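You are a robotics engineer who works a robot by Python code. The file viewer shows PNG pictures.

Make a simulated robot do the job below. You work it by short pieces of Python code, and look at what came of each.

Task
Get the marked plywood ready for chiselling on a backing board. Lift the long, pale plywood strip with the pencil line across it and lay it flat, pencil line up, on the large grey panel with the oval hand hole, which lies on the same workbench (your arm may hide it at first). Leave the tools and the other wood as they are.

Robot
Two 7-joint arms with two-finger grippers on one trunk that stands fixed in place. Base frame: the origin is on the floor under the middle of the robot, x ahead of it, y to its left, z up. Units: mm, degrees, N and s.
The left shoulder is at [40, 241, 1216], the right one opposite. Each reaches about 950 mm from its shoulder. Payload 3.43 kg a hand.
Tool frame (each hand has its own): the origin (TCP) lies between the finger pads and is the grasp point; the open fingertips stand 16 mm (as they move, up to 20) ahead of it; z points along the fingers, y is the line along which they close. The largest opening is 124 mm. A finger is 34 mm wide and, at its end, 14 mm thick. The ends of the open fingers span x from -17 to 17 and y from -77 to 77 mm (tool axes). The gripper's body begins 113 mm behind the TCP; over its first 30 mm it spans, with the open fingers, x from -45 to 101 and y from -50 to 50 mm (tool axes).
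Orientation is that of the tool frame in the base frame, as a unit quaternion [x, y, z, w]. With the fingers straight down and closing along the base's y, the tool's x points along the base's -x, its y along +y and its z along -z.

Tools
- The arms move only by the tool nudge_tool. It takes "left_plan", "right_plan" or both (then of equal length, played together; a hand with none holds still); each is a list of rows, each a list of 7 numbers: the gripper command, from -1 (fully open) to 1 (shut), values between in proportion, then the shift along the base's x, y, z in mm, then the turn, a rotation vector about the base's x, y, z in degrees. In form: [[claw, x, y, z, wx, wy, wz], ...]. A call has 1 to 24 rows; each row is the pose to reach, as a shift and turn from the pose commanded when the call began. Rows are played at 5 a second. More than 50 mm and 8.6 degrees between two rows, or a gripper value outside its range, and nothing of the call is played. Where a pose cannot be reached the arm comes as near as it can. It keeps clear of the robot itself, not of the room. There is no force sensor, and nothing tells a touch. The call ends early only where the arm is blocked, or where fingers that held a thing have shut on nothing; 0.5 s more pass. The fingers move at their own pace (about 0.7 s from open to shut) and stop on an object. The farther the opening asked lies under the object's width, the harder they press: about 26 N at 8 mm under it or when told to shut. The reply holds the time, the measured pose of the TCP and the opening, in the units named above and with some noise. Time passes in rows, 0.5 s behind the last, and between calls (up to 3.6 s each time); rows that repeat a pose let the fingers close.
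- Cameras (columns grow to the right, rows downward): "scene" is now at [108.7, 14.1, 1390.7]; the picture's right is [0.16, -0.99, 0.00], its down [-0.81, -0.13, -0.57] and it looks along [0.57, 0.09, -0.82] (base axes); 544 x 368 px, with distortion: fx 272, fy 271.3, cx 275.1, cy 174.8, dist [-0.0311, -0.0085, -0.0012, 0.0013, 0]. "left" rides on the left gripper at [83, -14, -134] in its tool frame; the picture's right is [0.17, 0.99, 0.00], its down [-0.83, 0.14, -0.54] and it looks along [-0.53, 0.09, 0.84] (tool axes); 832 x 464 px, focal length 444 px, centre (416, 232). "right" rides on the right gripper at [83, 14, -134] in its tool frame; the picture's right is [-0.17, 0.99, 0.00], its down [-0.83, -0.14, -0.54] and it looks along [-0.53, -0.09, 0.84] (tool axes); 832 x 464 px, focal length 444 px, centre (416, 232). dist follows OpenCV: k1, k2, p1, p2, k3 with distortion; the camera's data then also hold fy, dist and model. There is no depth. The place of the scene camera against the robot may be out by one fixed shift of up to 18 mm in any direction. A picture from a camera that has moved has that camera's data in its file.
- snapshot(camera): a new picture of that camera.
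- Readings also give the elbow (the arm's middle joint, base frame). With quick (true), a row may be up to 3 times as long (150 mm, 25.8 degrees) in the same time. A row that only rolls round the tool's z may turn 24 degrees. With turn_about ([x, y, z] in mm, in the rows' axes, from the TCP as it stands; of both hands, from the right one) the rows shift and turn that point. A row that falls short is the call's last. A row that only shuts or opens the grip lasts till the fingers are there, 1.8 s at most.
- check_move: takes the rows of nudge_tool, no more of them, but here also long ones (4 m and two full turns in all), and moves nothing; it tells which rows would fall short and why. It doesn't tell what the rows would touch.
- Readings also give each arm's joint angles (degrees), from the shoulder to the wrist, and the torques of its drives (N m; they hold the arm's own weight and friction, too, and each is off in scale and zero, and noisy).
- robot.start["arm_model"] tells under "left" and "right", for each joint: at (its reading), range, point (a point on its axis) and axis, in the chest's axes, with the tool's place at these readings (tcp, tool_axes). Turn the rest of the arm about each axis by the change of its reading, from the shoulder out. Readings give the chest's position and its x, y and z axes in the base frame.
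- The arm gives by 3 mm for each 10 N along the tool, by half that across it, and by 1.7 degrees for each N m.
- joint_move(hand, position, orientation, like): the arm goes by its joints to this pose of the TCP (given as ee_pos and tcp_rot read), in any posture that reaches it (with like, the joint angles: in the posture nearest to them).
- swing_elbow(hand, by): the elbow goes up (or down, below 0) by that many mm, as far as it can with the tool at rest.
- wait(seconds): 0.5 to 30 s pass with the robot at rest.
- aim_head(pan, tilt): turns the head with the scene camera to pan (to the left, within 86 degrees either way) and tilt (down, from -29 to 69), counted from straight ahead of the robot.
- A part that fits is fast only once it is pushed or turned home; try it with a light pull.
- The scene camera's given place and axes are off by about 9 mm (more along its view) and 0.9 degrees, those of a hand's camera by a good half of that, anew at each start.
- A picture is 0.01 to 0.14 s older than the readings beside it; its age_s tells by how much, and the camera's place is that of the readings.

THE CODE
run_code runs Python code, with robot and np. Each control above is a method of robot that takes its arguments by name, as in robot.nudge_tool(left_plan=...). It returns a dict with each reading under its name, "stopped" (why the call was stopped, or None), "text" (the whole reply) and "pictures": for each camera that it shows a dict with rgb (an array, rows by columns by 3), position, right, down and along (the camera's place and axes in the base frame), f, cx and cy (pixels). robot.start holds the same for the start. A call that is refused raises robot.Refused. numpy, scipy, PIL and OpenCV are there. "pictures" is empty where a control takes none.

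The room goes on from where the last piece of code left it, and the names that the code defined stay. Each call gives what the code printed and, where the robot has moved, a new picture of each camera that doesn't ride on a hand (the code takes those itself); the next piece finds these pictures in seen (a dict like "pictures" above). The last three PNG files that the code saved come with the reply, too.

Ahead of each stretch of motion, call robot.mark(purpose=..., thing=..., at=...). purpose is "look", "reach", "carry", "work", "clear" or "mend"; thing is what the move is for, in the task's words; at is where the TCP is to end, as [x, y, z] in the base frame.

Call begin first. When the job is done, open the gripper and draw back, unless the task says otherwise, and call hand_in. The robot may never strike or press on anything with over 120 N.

Request:
begin()

```text
The code runs in /workdir/runs/start0.
time_s: 0.0
left_ee_pos: [496.3, 242.9, 993.9]
left_tcp_rot: [-0.001, 1.0, -0.001, 0.0]
left_opening: 124.2
left_joint angles: [78.3, 49.8, -71.0, 109.0, 131.4, -127.3, 102.9]
left_joint torques: [19.66, 2.53, 10.09, 1.97, 0.1, 0.13, 0.08]
left_elbow: [294.0, 503.8, 1171.4]
right_ee_pos: [497.7, -166.0, 1002.0]
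right_tcp_rot: [0.0, 1.0, 0.0, 0.0]
right_opening: 124.2
right_joint angles: [84.8, 40.3, -78.2, 107.3, 131.3, -123.1, 109.2]
right_joint torques: [18.07, -0.9, 10.21, 0.4, 0.03, 0.01, 0.05]
right_elbow: [337.3, -455.9, 1195.0]
chest position: [0.1, -0.4, 1216.2]
chest axes: [[1.0, 0.0, 0.0], [0.0, 1.0, 0.0], [0.0, 0.0, 1.0]]
head pan, tilt: [9.0, 54.9]
at 0 s; pictures: scene
```

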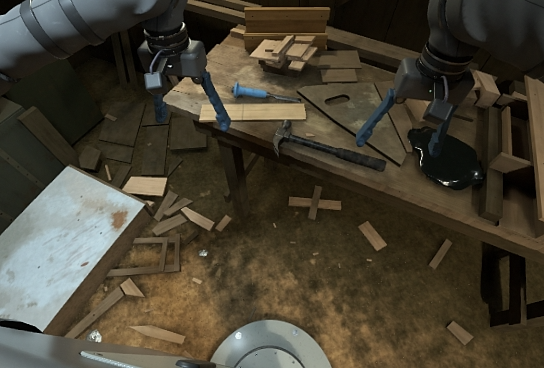

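```python
from PIL import Image
import cv2
print(robot.start.keys())
print(robot.start['arm_model'])
P={}
for c in ['scene','left','right']:
    r=robot.snapshot(camera=c)
    p=r['pictures'][c]; P[c]=p
    print(c,{k:v for k,v in p.items() if k!='rgb'})
    im=Image.fromarray(p['rgb'])
    if c=='scene': im=im.resize((544*3,368*3),Image.LANCZOS)
    else: im=im.resize((832*2,464*2),Image.LANCZOS)
    im.save(c+'0.png')
```

```text
dict_keys(['stopped', 'text', 'time_s', 'left_ee_pos', 'left_tcp_rot', 'left_opening', 'left_joint angles', 'left_joint torques', 'left_elbow', 'right_ee_pos', 'right_tcp_rot', 'right_opening', 'right_joint angles', 'right_joint torques', 'right_elbow', 'chest position', 'chest axes', 'head pan, tilt', 'pictures', 'arm_model'])
{'left': {'at': [78.32, 49.83, -71.01, 109.04, 131.35, -127.35, 102.9], 'range': [[-66.0, 170.0], [-23.0, 147.0], [-147.0, 147.0], [2.0, 144.0], [-164.0, 164.0], [-164.0, 164.0], [-172.0, 172.0]], 'point': [[40.0, 168.3, 0.0], [40.0, 241.2, 0.0], [109.4, 325.2, -14.4], [295.5, 502.1, -42.5], [378.0, 430.5, -22.7], [496.8, 243.7, 23.8], [496.8, 243.7, -31.2]], 'axis': [[0.0, -1.0, 0.0], [0.2025, 0.0, 0.9793], [-0.6316, -0.7642, 0.1306], [0.052, -0.2099, -0.9763], [-0.5252, 0.8258, -0.2055], [-0.8446, 0.1928, 0.4995], [-0.0007, 0.0005, 1.0]], 'slides': [False, False, False, False, False, False, False], 'tcp': [497.0, 243.6, -221.2], 'tool_axes': [[-1.0, -0.0008, -0.0007], [-0.0008, 1.0, -0.0005], [0.0007, -0.0005, -1.0]]}, 'right': {'at': [84.78, 40.31, -78.23, 107.35, 131.33, -123.06, 109.24], 'range': [[-66.0, 170.0], [-23.0, 147.0], [-147.0, 147.0], [2.0, 144.0], [-164.0, 164.0], [-164.0, 164.0], [-172.0, 172.0]], 'point': [[40.0, -168.4, 0.0], [40.0, -241.3, 0.0], [123.4, -312.3, -7.6], [338.4, -454.9, -20.9], [409.0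, -370.8, -4.6], [498.0, -165.9, 31.5], [498.0, -165.9, -23.5]], 'axis': [[0.0, -1.0, 0.0], [-0.091, 0.0, -0.9959], [0.7594, -0.6469, -0.0694], [-0.0424, -0.1556, 0.9869], [0.3933, 0.9055, 0.1596], [0.8182, 0.2851, -0.4994], [0.0008, 0.0005, -1.0]], 'slides': [False, False, False, False, False, False, False], 'tcp': [498.2, -165.8, -213.5], 'tool_axes': [[-1.0, 0.0006, -0.0008], [0.0006, 1.0, 0.0005], [0.0008, 0.0005, -1.0]]}}
scene {'position': array([ 108.7,   14.1, 1390.7]), 'right': array([ 0.1564, -0.9877,  0.    ]), 'down': array([-0.8083, -0.128 , -0.5747]), 'along': array([ 0.5676,  0.0899, -0.8184]), 'f': 272.0, 'cx': 275.1, 'cy': 174.8, 'fy': 271.3, 'dist': array([-0.0311, -0.0085, -0.0012,  0.0013,  0.    ]), 'model': 'radial', 'age_s': 0.031}
left {'position': array([ 412.7,  230. , 1128.2]), 'right': array([-0.1674,  0.9858,  0.0013]), 'down': array([0.8299, 0.1403, 0.54  ]), 'along': array([ 0.5322,  0.0915, -0.8416]), 'f': 443.5, 'cx': 416.0, 'cy': 232.0, 'age_s': 0.031}
right {'position': array([ 415.3, -151. , 1137. ]), 'right': array([1.645e-01, 9.864e-01, 5.000e-04]), 'down': array([ 0.8303, -0.1388,  0.5397]), 'along': array([ 0.5325, -0.0884, -0.8418]), 'f': 443.5, 'cx': 416.0, 'cy': 232.0, 'age_s': 0.047}
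at 0 s; pictures: scene0.png, left0.png, right0.png
```

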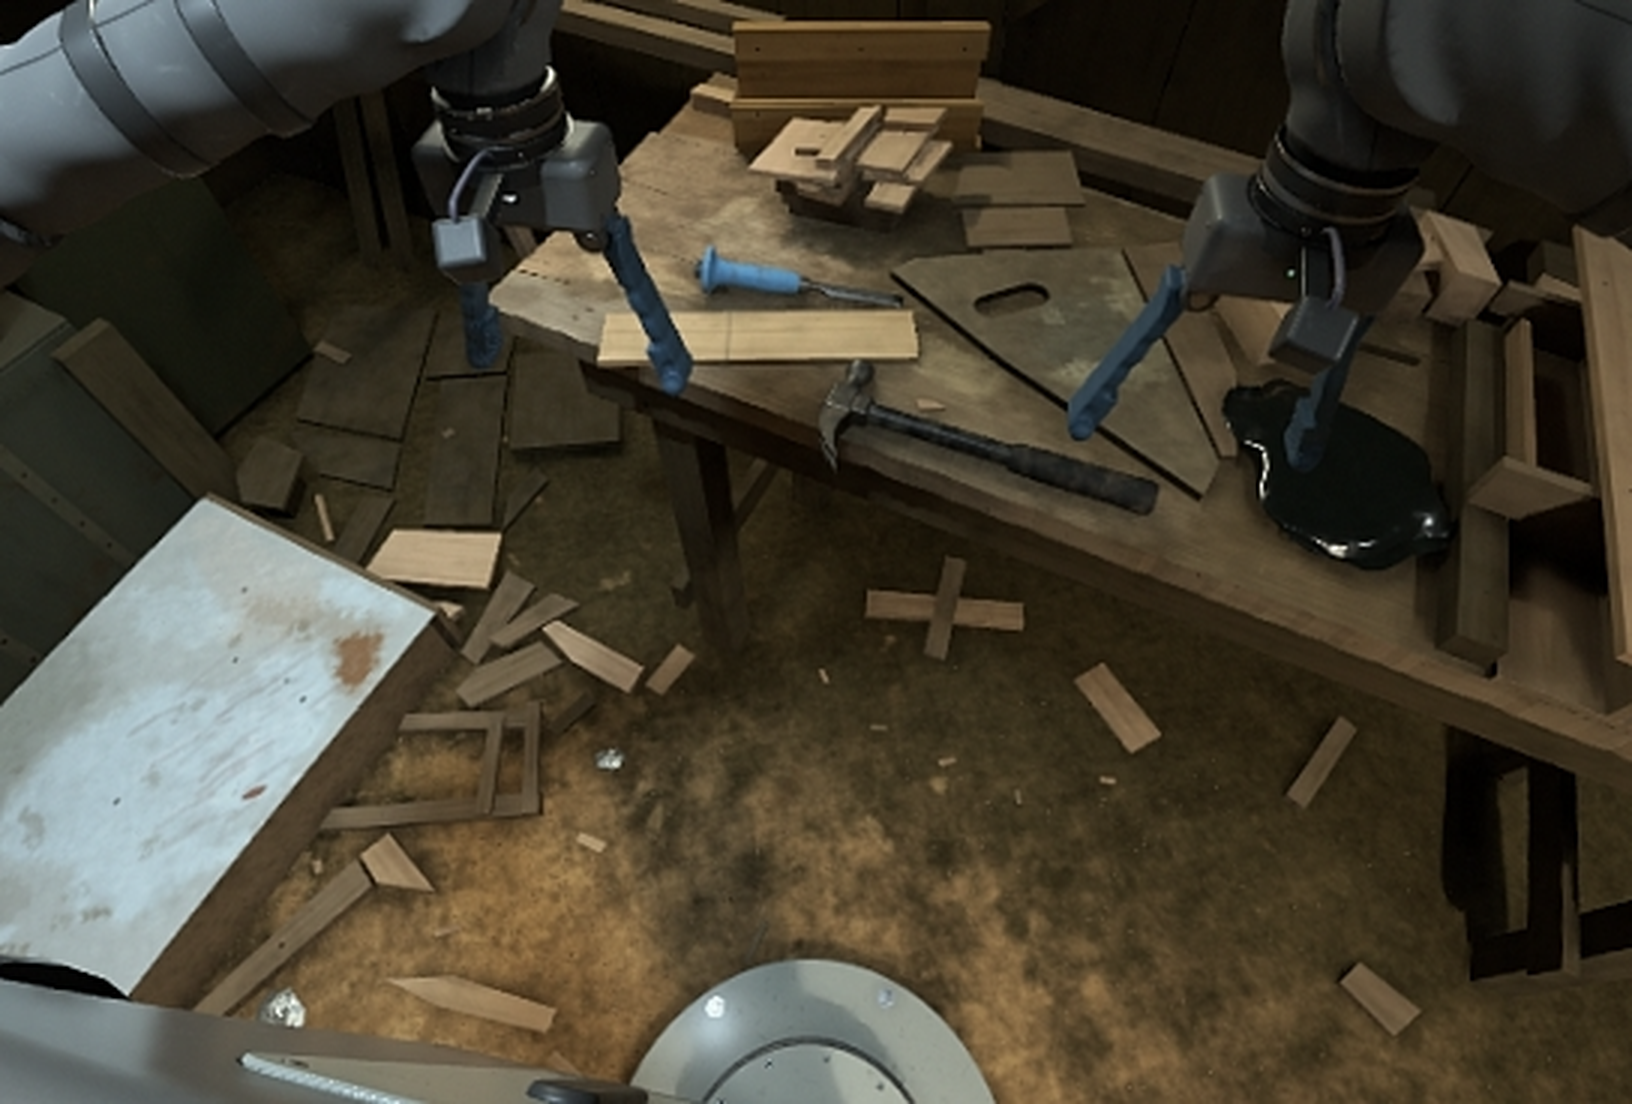

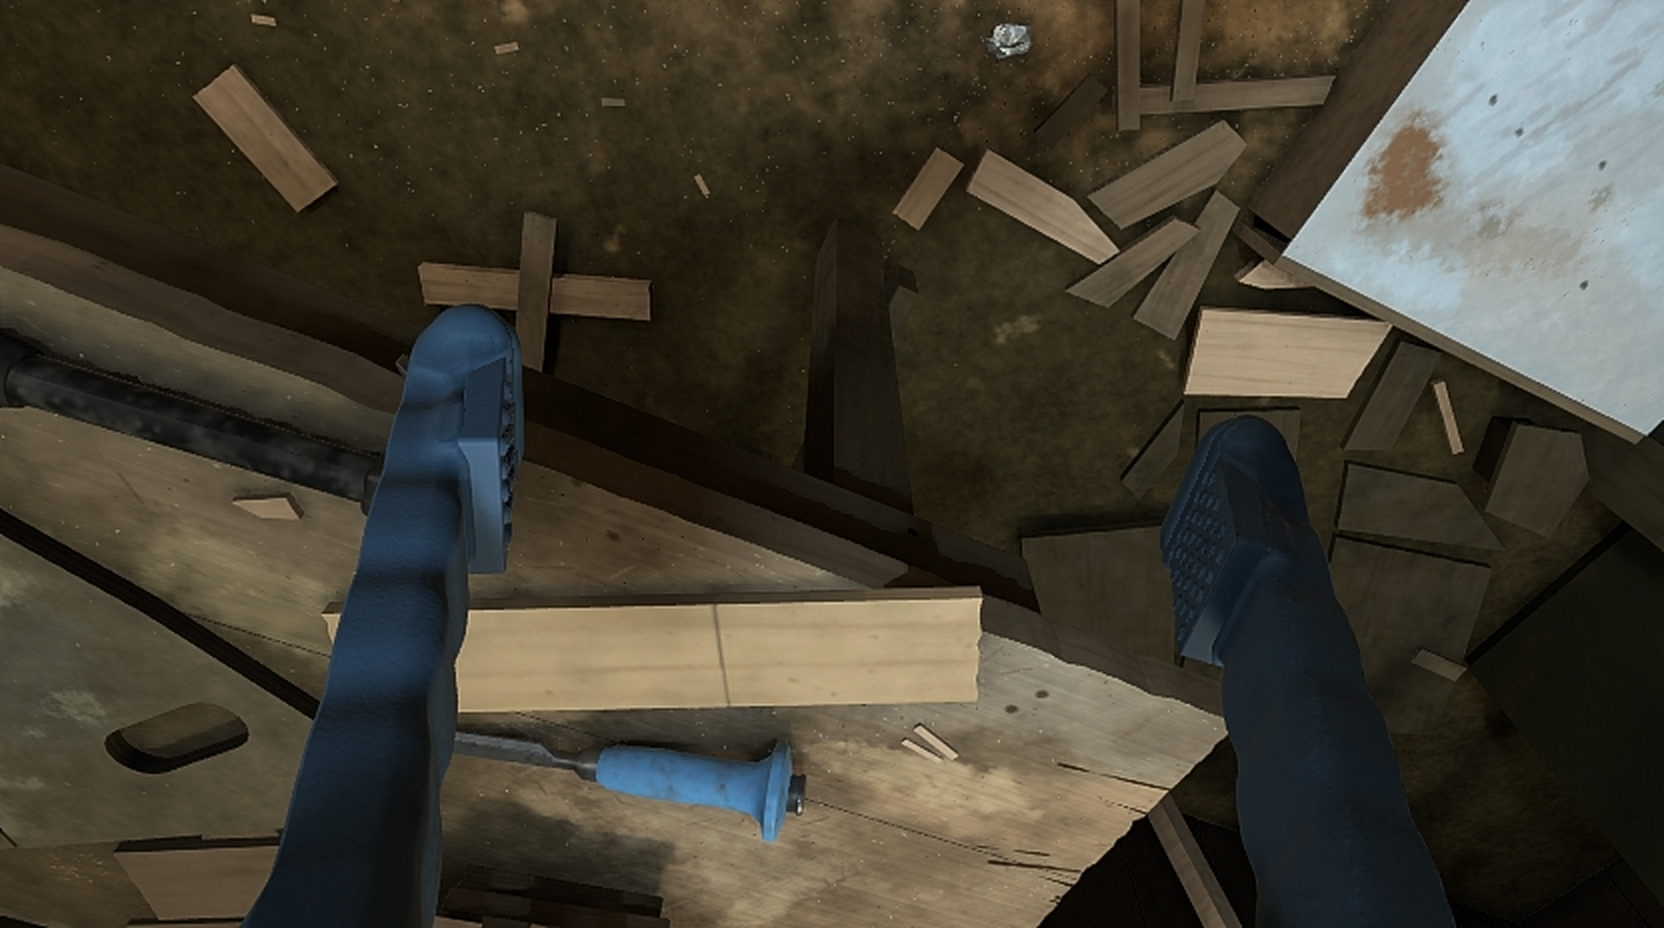

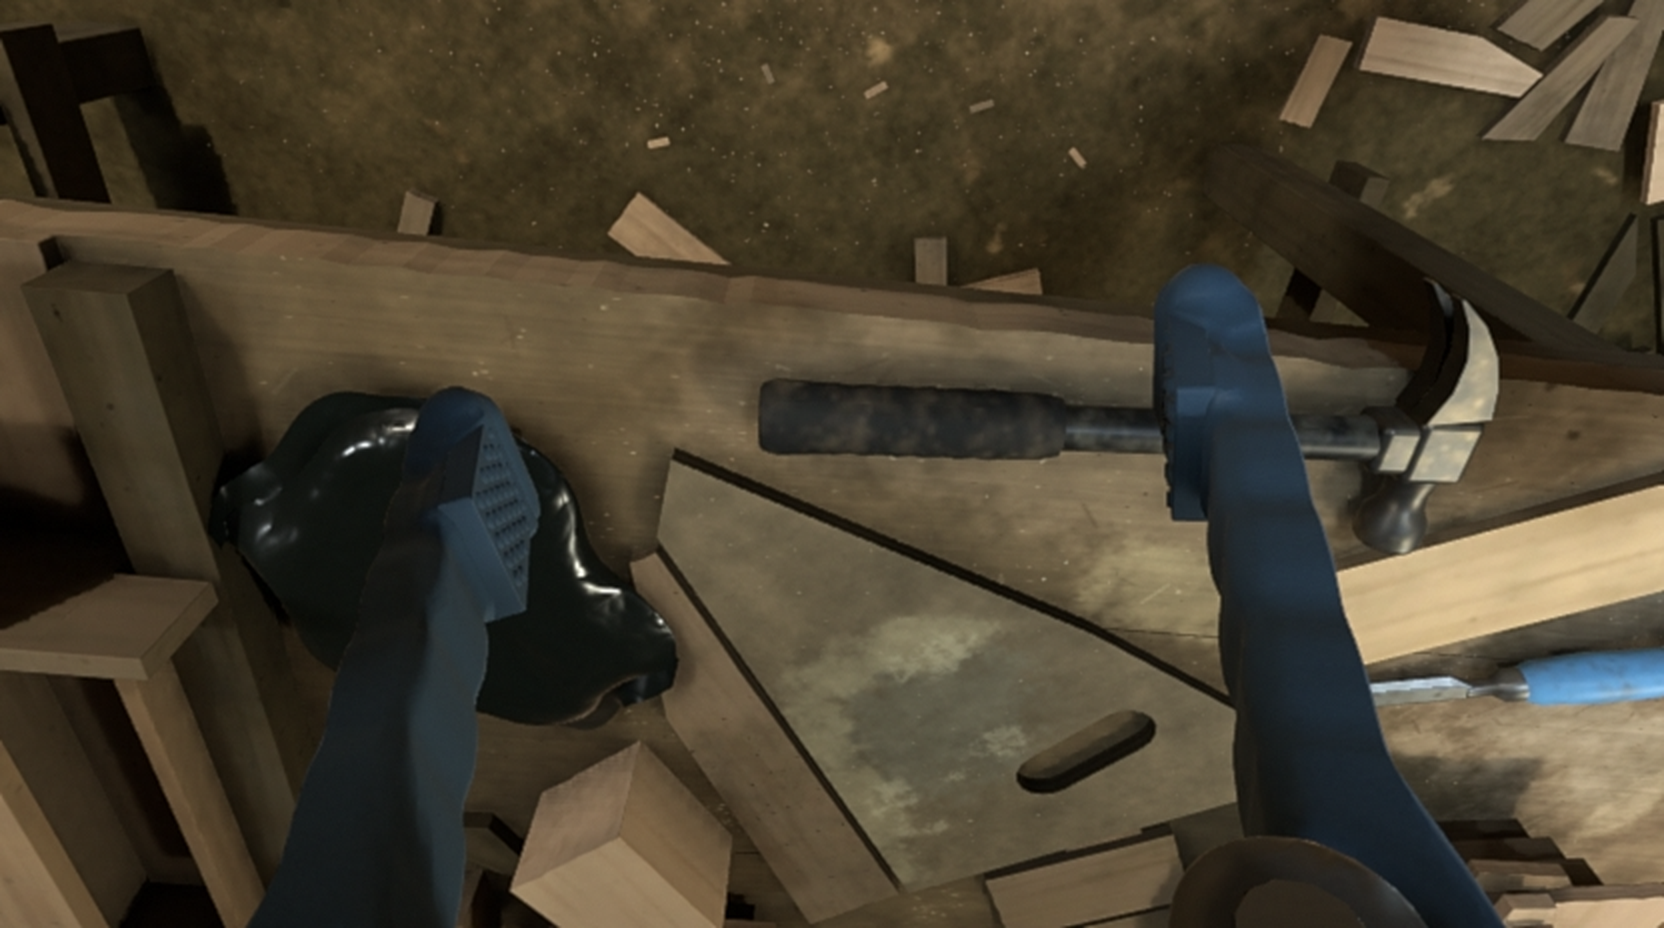

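```python
def ray(p,u,v):
    f=p['f'];fy=p.get('fy',f)
    if 'dist' in p:
        K=np.array([[f,0,p['cx']],[0,fy,p['cy']],[0,0,1]])
        x,y=cv2.undistortPoints(np.array([[[u,v]]],float),K,np.array(p['dist'],float))[0,0]
    else: x,y=(u-p['cx'])/f,(v-p['cy'])/fy
    d=x*np.array(p['right'])+y*np.array(p['down'])+np.array(p['along'])
    return np.array(p['position'],float),d/np.linalg.norm(d)
def onz(p,u,v,z):
    o,d=ray(p,u,v); return o+d*(z-o[2])/d[2]
def proj(p,X):
    X=np.atleast_2d(X)-p['position']
    c=np.stack([X@p['right'],X@p['down'],X@p['along']],1)
    f=p['f'];fy=p.get('fy',f)
    K=np.array([[f,0,p['cx']],[0,fy,p['cy']],[0,0,1]])
    return cv2.projectPoints(c,np.zeros(3),np.zeros(3),K,np.array(p.get('dist',np.zeros(5)),float))[0][:,0]
def tri(obs):
    A=np.zeros((3,3));b=np.zeros(3);R=[]
    for p,u,v in obs:
        o,d=ray(p,u,v);M=np.eye(3)-np.outer(d,d);A+=M;b+=M@o;R.append((o,M))
    X=np.linalg.solve(A,b)
    return X.round(1),[round(float(np.linalg.norm(M@(X-o))),1) for o,M in R]
def crop(p,box,s,name,gain=1.0,pts=None):
    from PIL import ImageDraw
    x0,y0,x1,y1=box
    a=p['rgb'][y0:y1,x0:x1].astype(float)
    a=(255*np.clip(a/255,0,1)**(1/gain)).astype(np.uint8)
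    im=Image.fromarray(a).resize(((x1-x0)*s,(y1-y0)*s),Image.BICUBIC)
    d=ImageDraw.Draw(im)
    st=10 if s>=6 else 20
    for x in range((x0//st+1)*st,x1,st):
        X=(x-x0+.5)*s; d.line([X,0,X,8],fill='yellow'); d.text((X-8,10),str(x),fill='yellow')
    for y in range((y0//st+1)*st,y1,st):
        Y=(y-y0+.5)*s; d.line([0,Y,8,Y],fill='yellow'); d.text((10,Y-5),str(y),fill='yellow')
    if pts is not None:
        for poly in pts:
            q=[((u-x0+.5)*s,(v-y0+.5)*s) for u,v in poly]
            d.line(q+q[:1],fill='red')
    im.save(name)
crop(P['scene'],(185,65,425,185),7,'a.png',1.4)
crop(P['left'],(130,250,530,450),4,'b.png',1.4)
crop(P['right'],(300,180,832,464),3,'c.png',1.4)
```

```text
at 0 s; pictures: a.png, b.png, c.png
```

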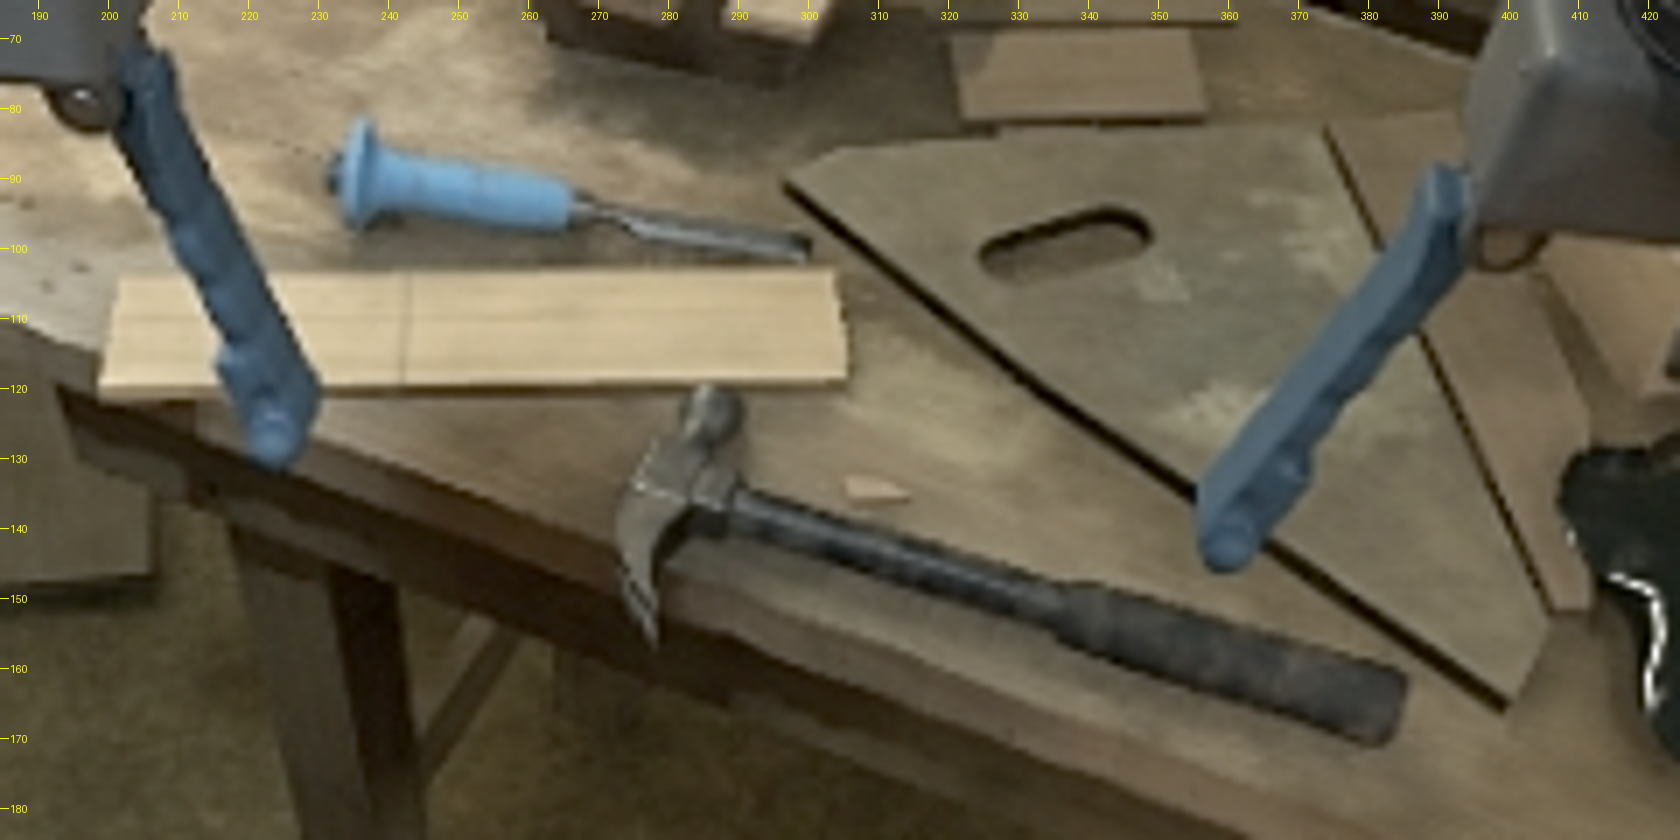

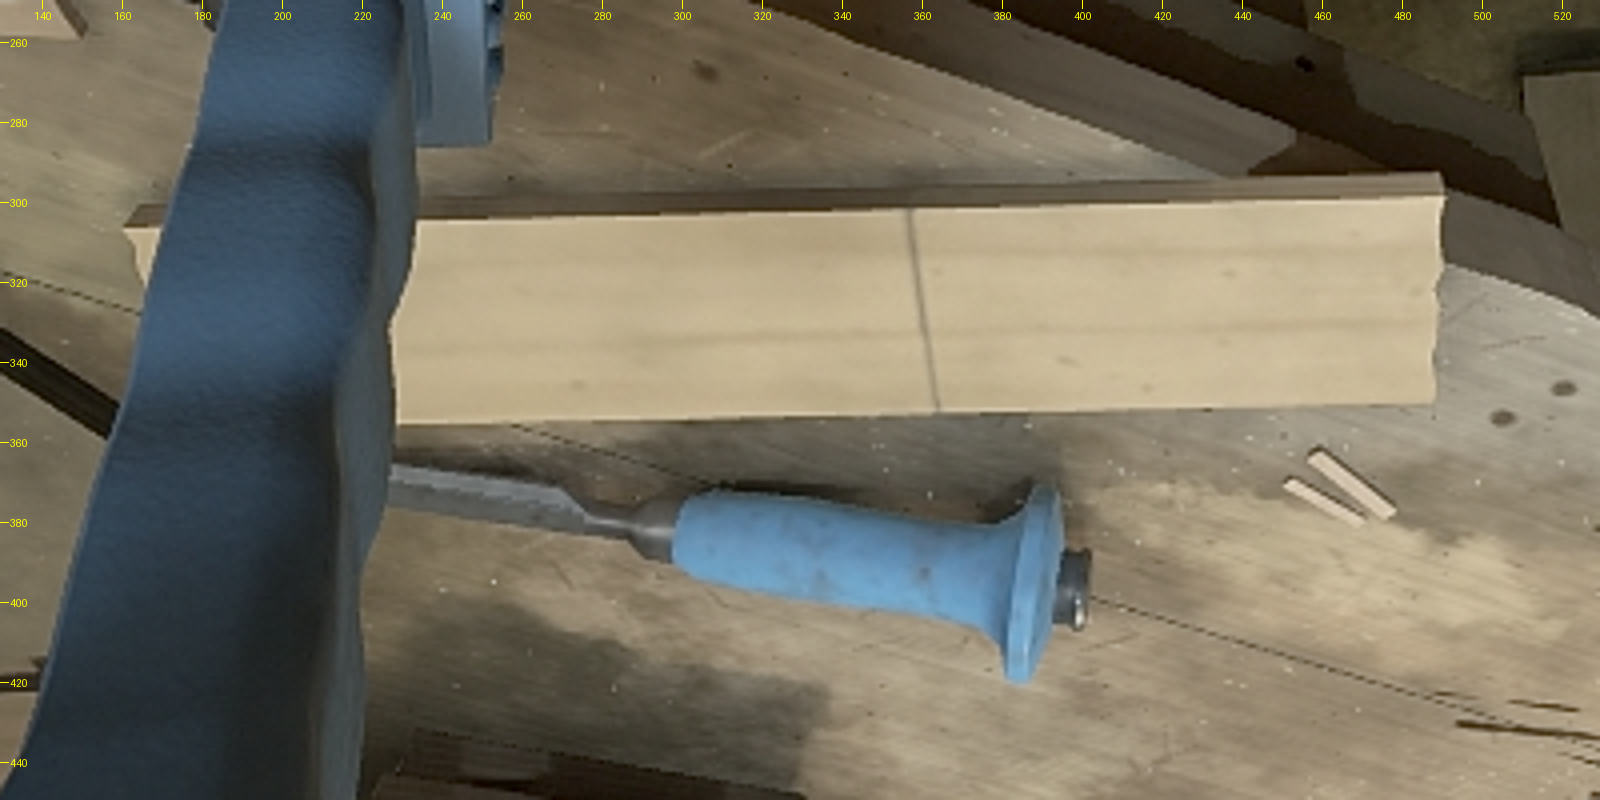

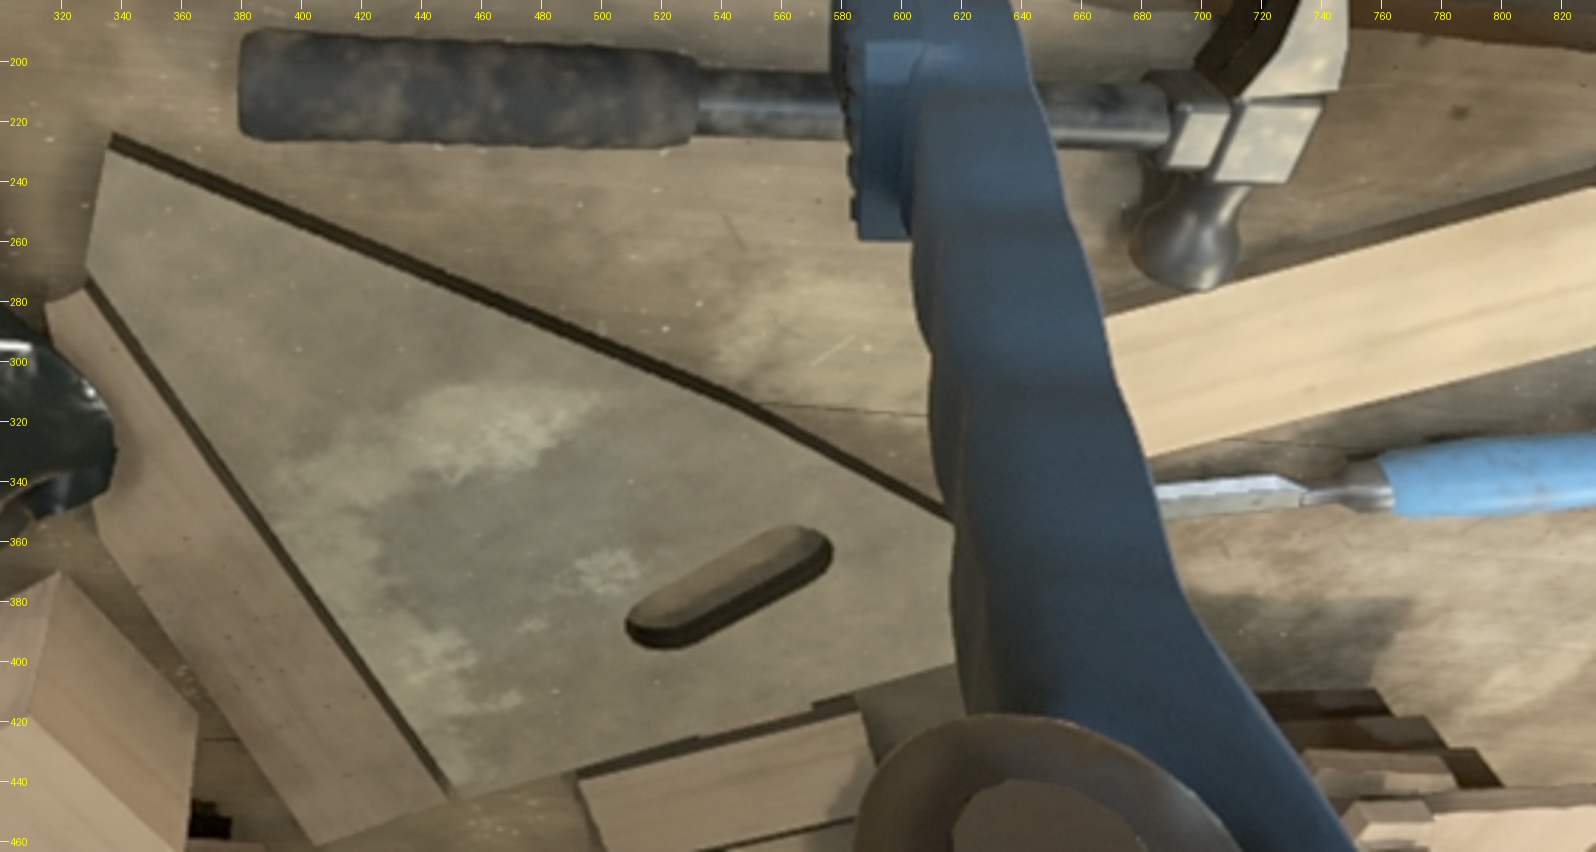

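```python
S,L,R=P['scene'],P['left'],P['right']
def s_(x,y): return (S,185+x/7-.5,65+y/7-.5)
def l_(x,y): return (L,130+x/4-.5,250+y/4-.5)
def r_(x,y): return (R,300+x/3-.5,180+y/3-.5)
def l2(x,y): return (L,x/2-.5,y/2-.5)
def r2(x,y): return (R,x/2-.5,y/2-.5)
def s3(x,y): return (S,x/3-.5,y/3-.5)
F={
'strip near-left':[s_(98,386),l_(1445,196)],
'strip far-left':[s_(120,272),l_(1435,402)],
'strip near-right':[s_(848,378),l_(123,228)],
'line near':[s_(402,383),l_(910,208)],
'line far':[s_(408,271),l_(938,412)],
'chisel ferrule':[s_(572,205),l_(675,530),r_(1388,483)],
'panel near':[s_(1508,703),r_(108,148)],
'panel near2':[s_(1550,614),r_(86,268)],
'panel far right':[s_(1323,127),r_(456,795)],
'hole c':[s_(1065,242),r_(729,587),l2(177,738)],
'knot':[l_(706,70),r_(1460,113)],
'floor a':[l2(234,65),r2(639,193),s3(1160,735)],
'floor b':[l2(194,97),r2(609,232),s3(1133,753)],
'floor c':[l2(702,185),r2(1077,157),s3(824,676)],
'floor d':[l2(506,48),r2(876,90),s3(947,762)],
'floor e':[l2(263,20),r2(658,143),s3(1108,780)],
'floor f':[l2(1117,251),r2(1542,75),s3(543,627)],
'floor g':[l2(613,102),r2(981,105),s3(878,727)],
}
for k,o in F.items(): print(k,*tri(o))
print(tri(F['hole c'][1:]),tri(F['chisel ferrule'][1:]))
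crop(P['left'],(0,230,260,464),5,'a.png',1.5)
crop(P['scene'],(280,30,480,200),7,'b.png',1.6)
```

```text
strip near-left [691.  351.2 794.7] [2.5, 2.5]
strip far-left [789.2 377.8 771.6] [4.1, 4.1]
strip near-right [769.9  18.9 777.7] [0.7, 0.7]
line near [731.7 221.4 777.6] [1.6, 1.6]
line far [811.5 237.1 774.1] [1.9, 1.9]
chisel ferrule [844.2 165.5 793.6] [6.0, 3.3, 6.9]
panel near [ 632.8 -268.2  766.3] [0.5, 0.5]
panel near2 [ 662.1 -279.4  791. ] [0.2, 0.2]
panel far right [ 939.5 -193.7  814.9] [1.7, 1.7]
hole c [873.6 -73.4 782.2] [3.6, 5.2, 3.5]
knot [694.  166.7 770.3] [3.8, 3.8]
floor a [ 702.7 -461.4  -13.3] [18.6, 15.3, 32.6]
floor b [ 728.2 -489.3  -38. ] [25.5, 23.1, 47.5]
floor c [750.7 117.3 -38. ] [1.8, 6.2, 5.4]
floor d [ 626.4 -127.6  -41.8] [4.6, 4.2, 6.3]
floor e [ 644.3 -415.2  -52.9] [6.3, 2.7, 7.1]
floor f [738.  660.3   3. ] [3.5, 11.4, 12.4]
floor g [666.6   1.3 -36.4] [3.0, 7.2, 7.4]
(array([872.1, -71.4, 782.3]), [4.0, 4.0]) (array([843.1, 167.8, 791.6]), [4.5, 4.5])
at 0 s; pictures: a.png, b.png
```

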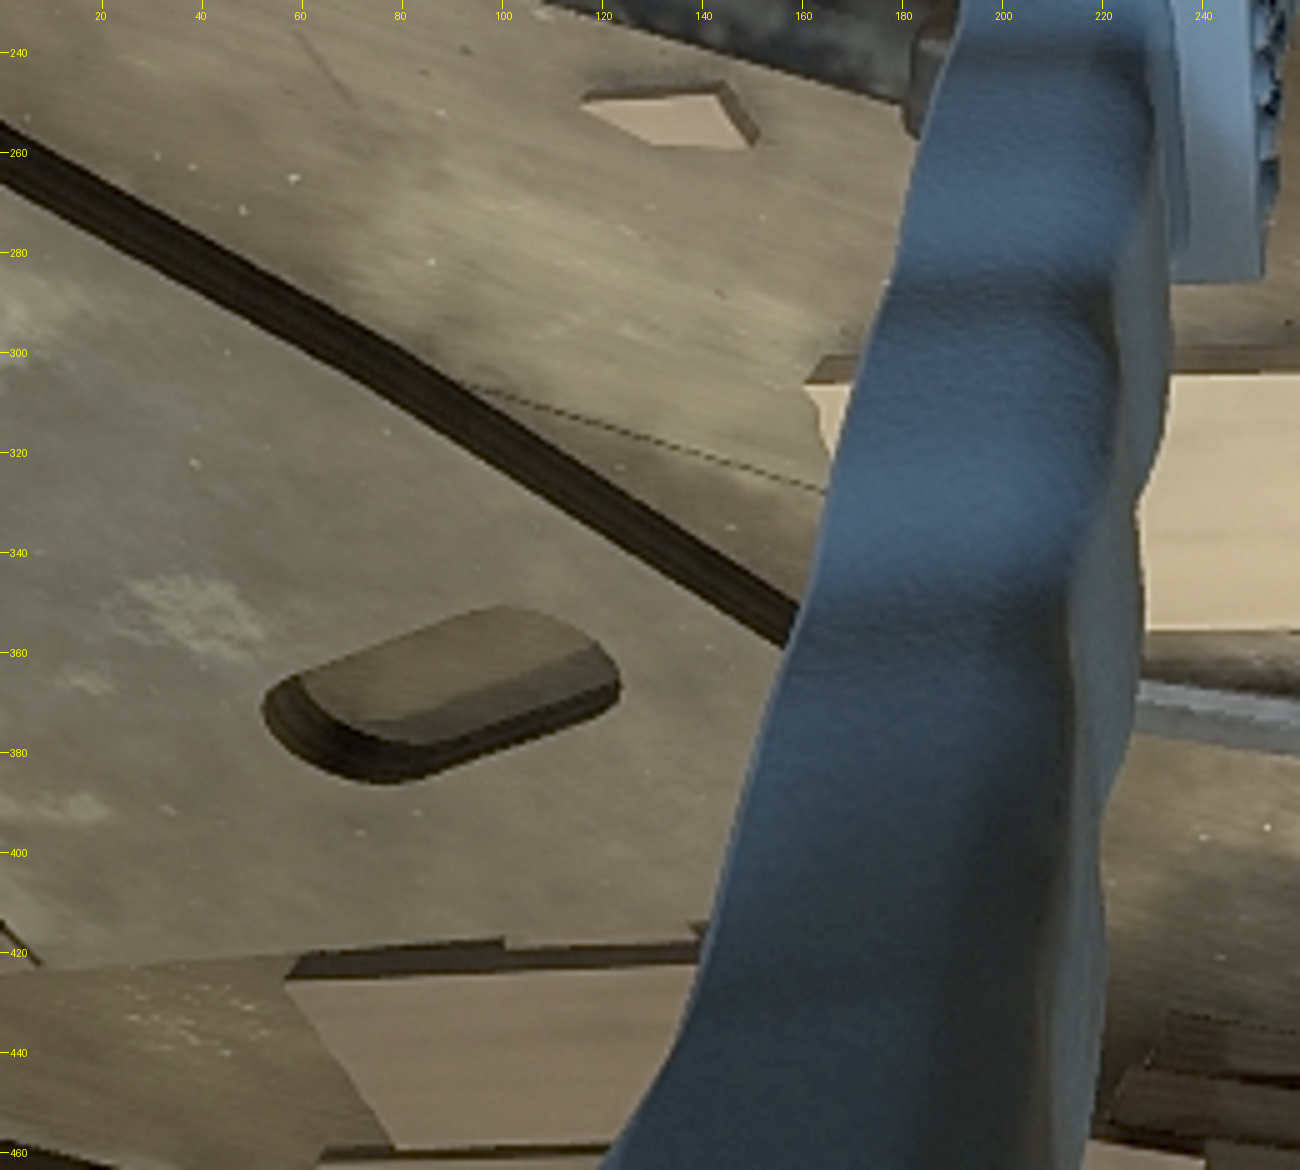

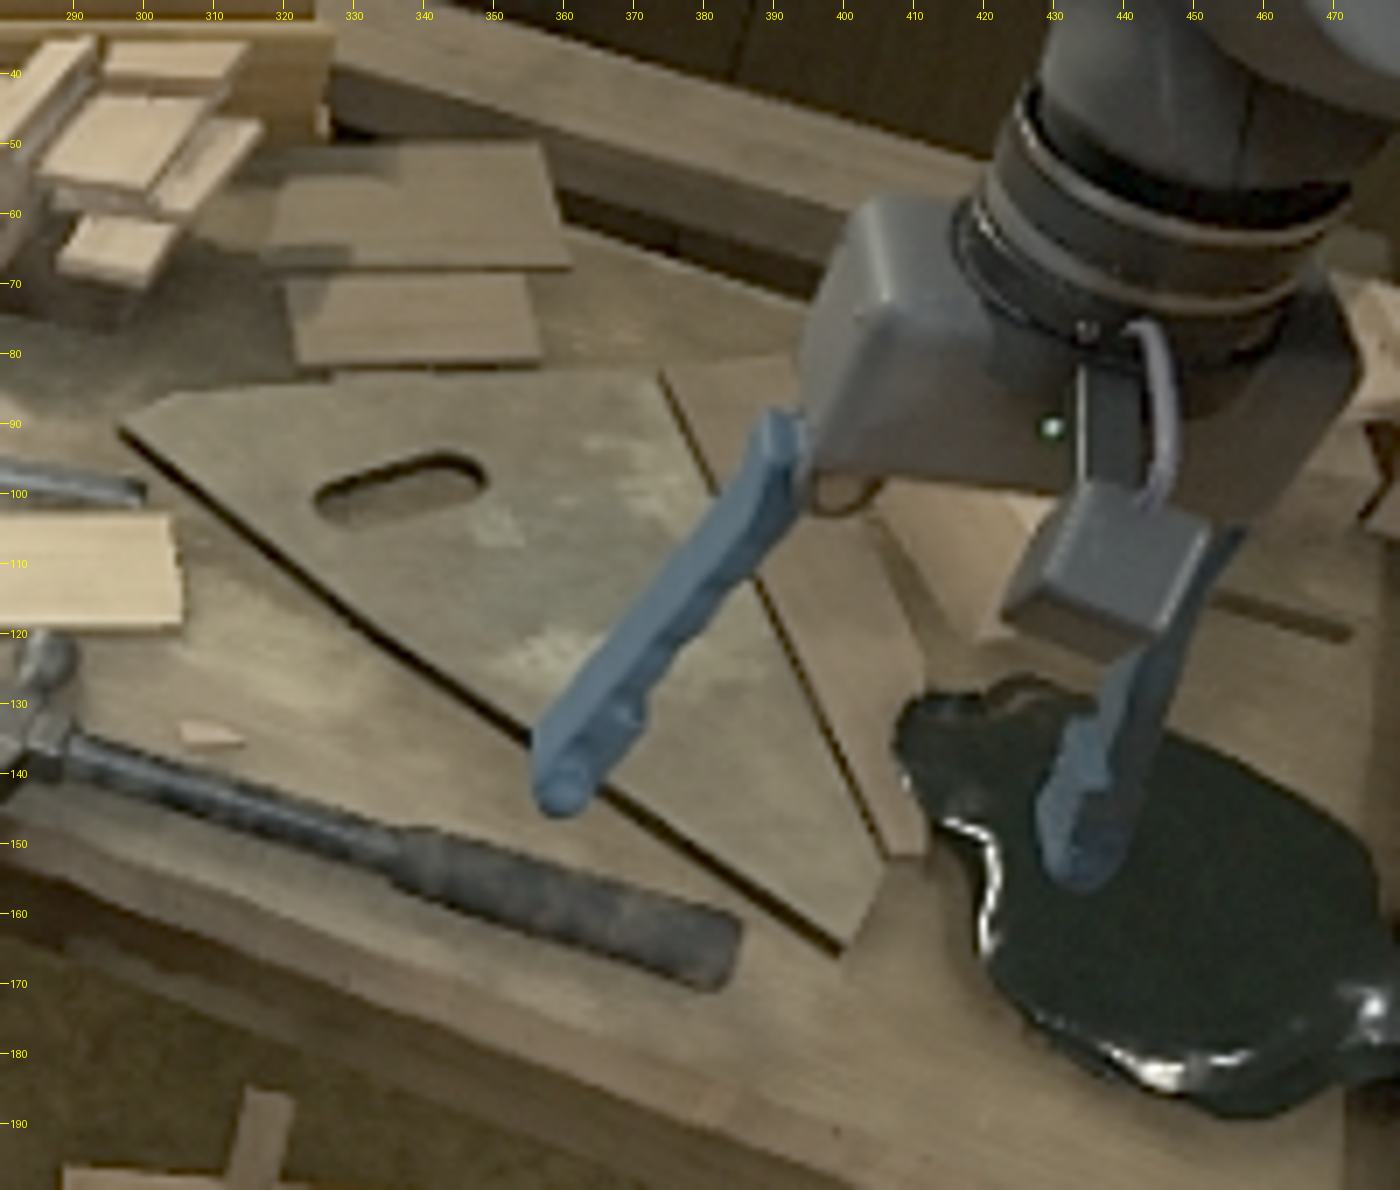

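```python
from PIL import ImageDraw
def ortho(p,z,name=None,xr=(540,1080),yr=(-420,440),s=2,polys=None,gain=1.4):
    xs=xr[1]-np.arange(int((xr[1]-xr[0])*s))/s; ys=yr[1]-np.arange(int((yr[1]-yr[0])*s))/s
    X,Y=np.meshgrid(xs,ys,indexing='ij')
    Q=np.stack([X.ravel(),Y.ravel(),np.full(X.size,z)],1)-p['position']
    c=np.stack([Q@p['right'],Q@p['down'],Q@p['along']],1)
    x=c[:,0]/c[:,2];y=c[:,1]/c[:,2]
    if 'dist' in p:
        k1,k2,p1,p2,k3=p['dist'];r2_=x*x+y*y;k=1+k1*r2_+k2*r2_**2
        x,y=x*k+2*p1*x*y+p2*(r2_+2*x*x),y*k+p1*(r2_+2*y*y)+2*p2*x*y
    u=(x*p['f']+p['cx']);v=(y*p.get('fy',p['f'])+p['cy']);u[c[:,2]<=0]=-10
    a=cv2.remap(p['rgb'],u.reshape(X.shape).astype(np.float32),v.reshape(X.shape).astype(np.float32),cv2.INTER_CUBIC)
    a=(255*(a/255.)**(1/gain)).astype(np.uint8)
    if name is None: return a
    im=Image.fromarray(a);d=ImageDraw.Draw(im)
    for x in range(int(np.ceil(xr[0]/50))*50,xr[1],50): d.line([0,(xr[1]-x)*s,14,(xr[1]-x)*s],fill='yellow');d.text((16,(xr[1]-x)*s-5),str(x),fill='yellow')
    for y in range(int(np.ceil(yr[0]/50))*50,yr[1],50):
        d.line([(yr[1]-y)*s,0,(yr[1]-y)*s,14],fill='yellow');d.text(((yr[1]-y)*s-8,16),str(y),fill='yellow')
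        for x in range(int(np.ceil(xr[0]/50))*50,xr[1],50):
            d.ellipse([(yr[1]-y)*s-1,(xr[1]-x)*s-1,(yr[1]-y)*s+1,(xr[1]-x)*s+1],fill='cyan')
    for poly in polys or []:
        q=[((yr[1]-b[1])*s,(xr[1]-b[0])*s) for b in poly];d.line(q+q[:1],fill='red')
    im.save(name)
ortho(S,781,'a.png');ortho(L,781,'b.png');ortho(R,781,'c.png')
```

```text
at 0 s; pictures: a.png, b.png, c.png
```

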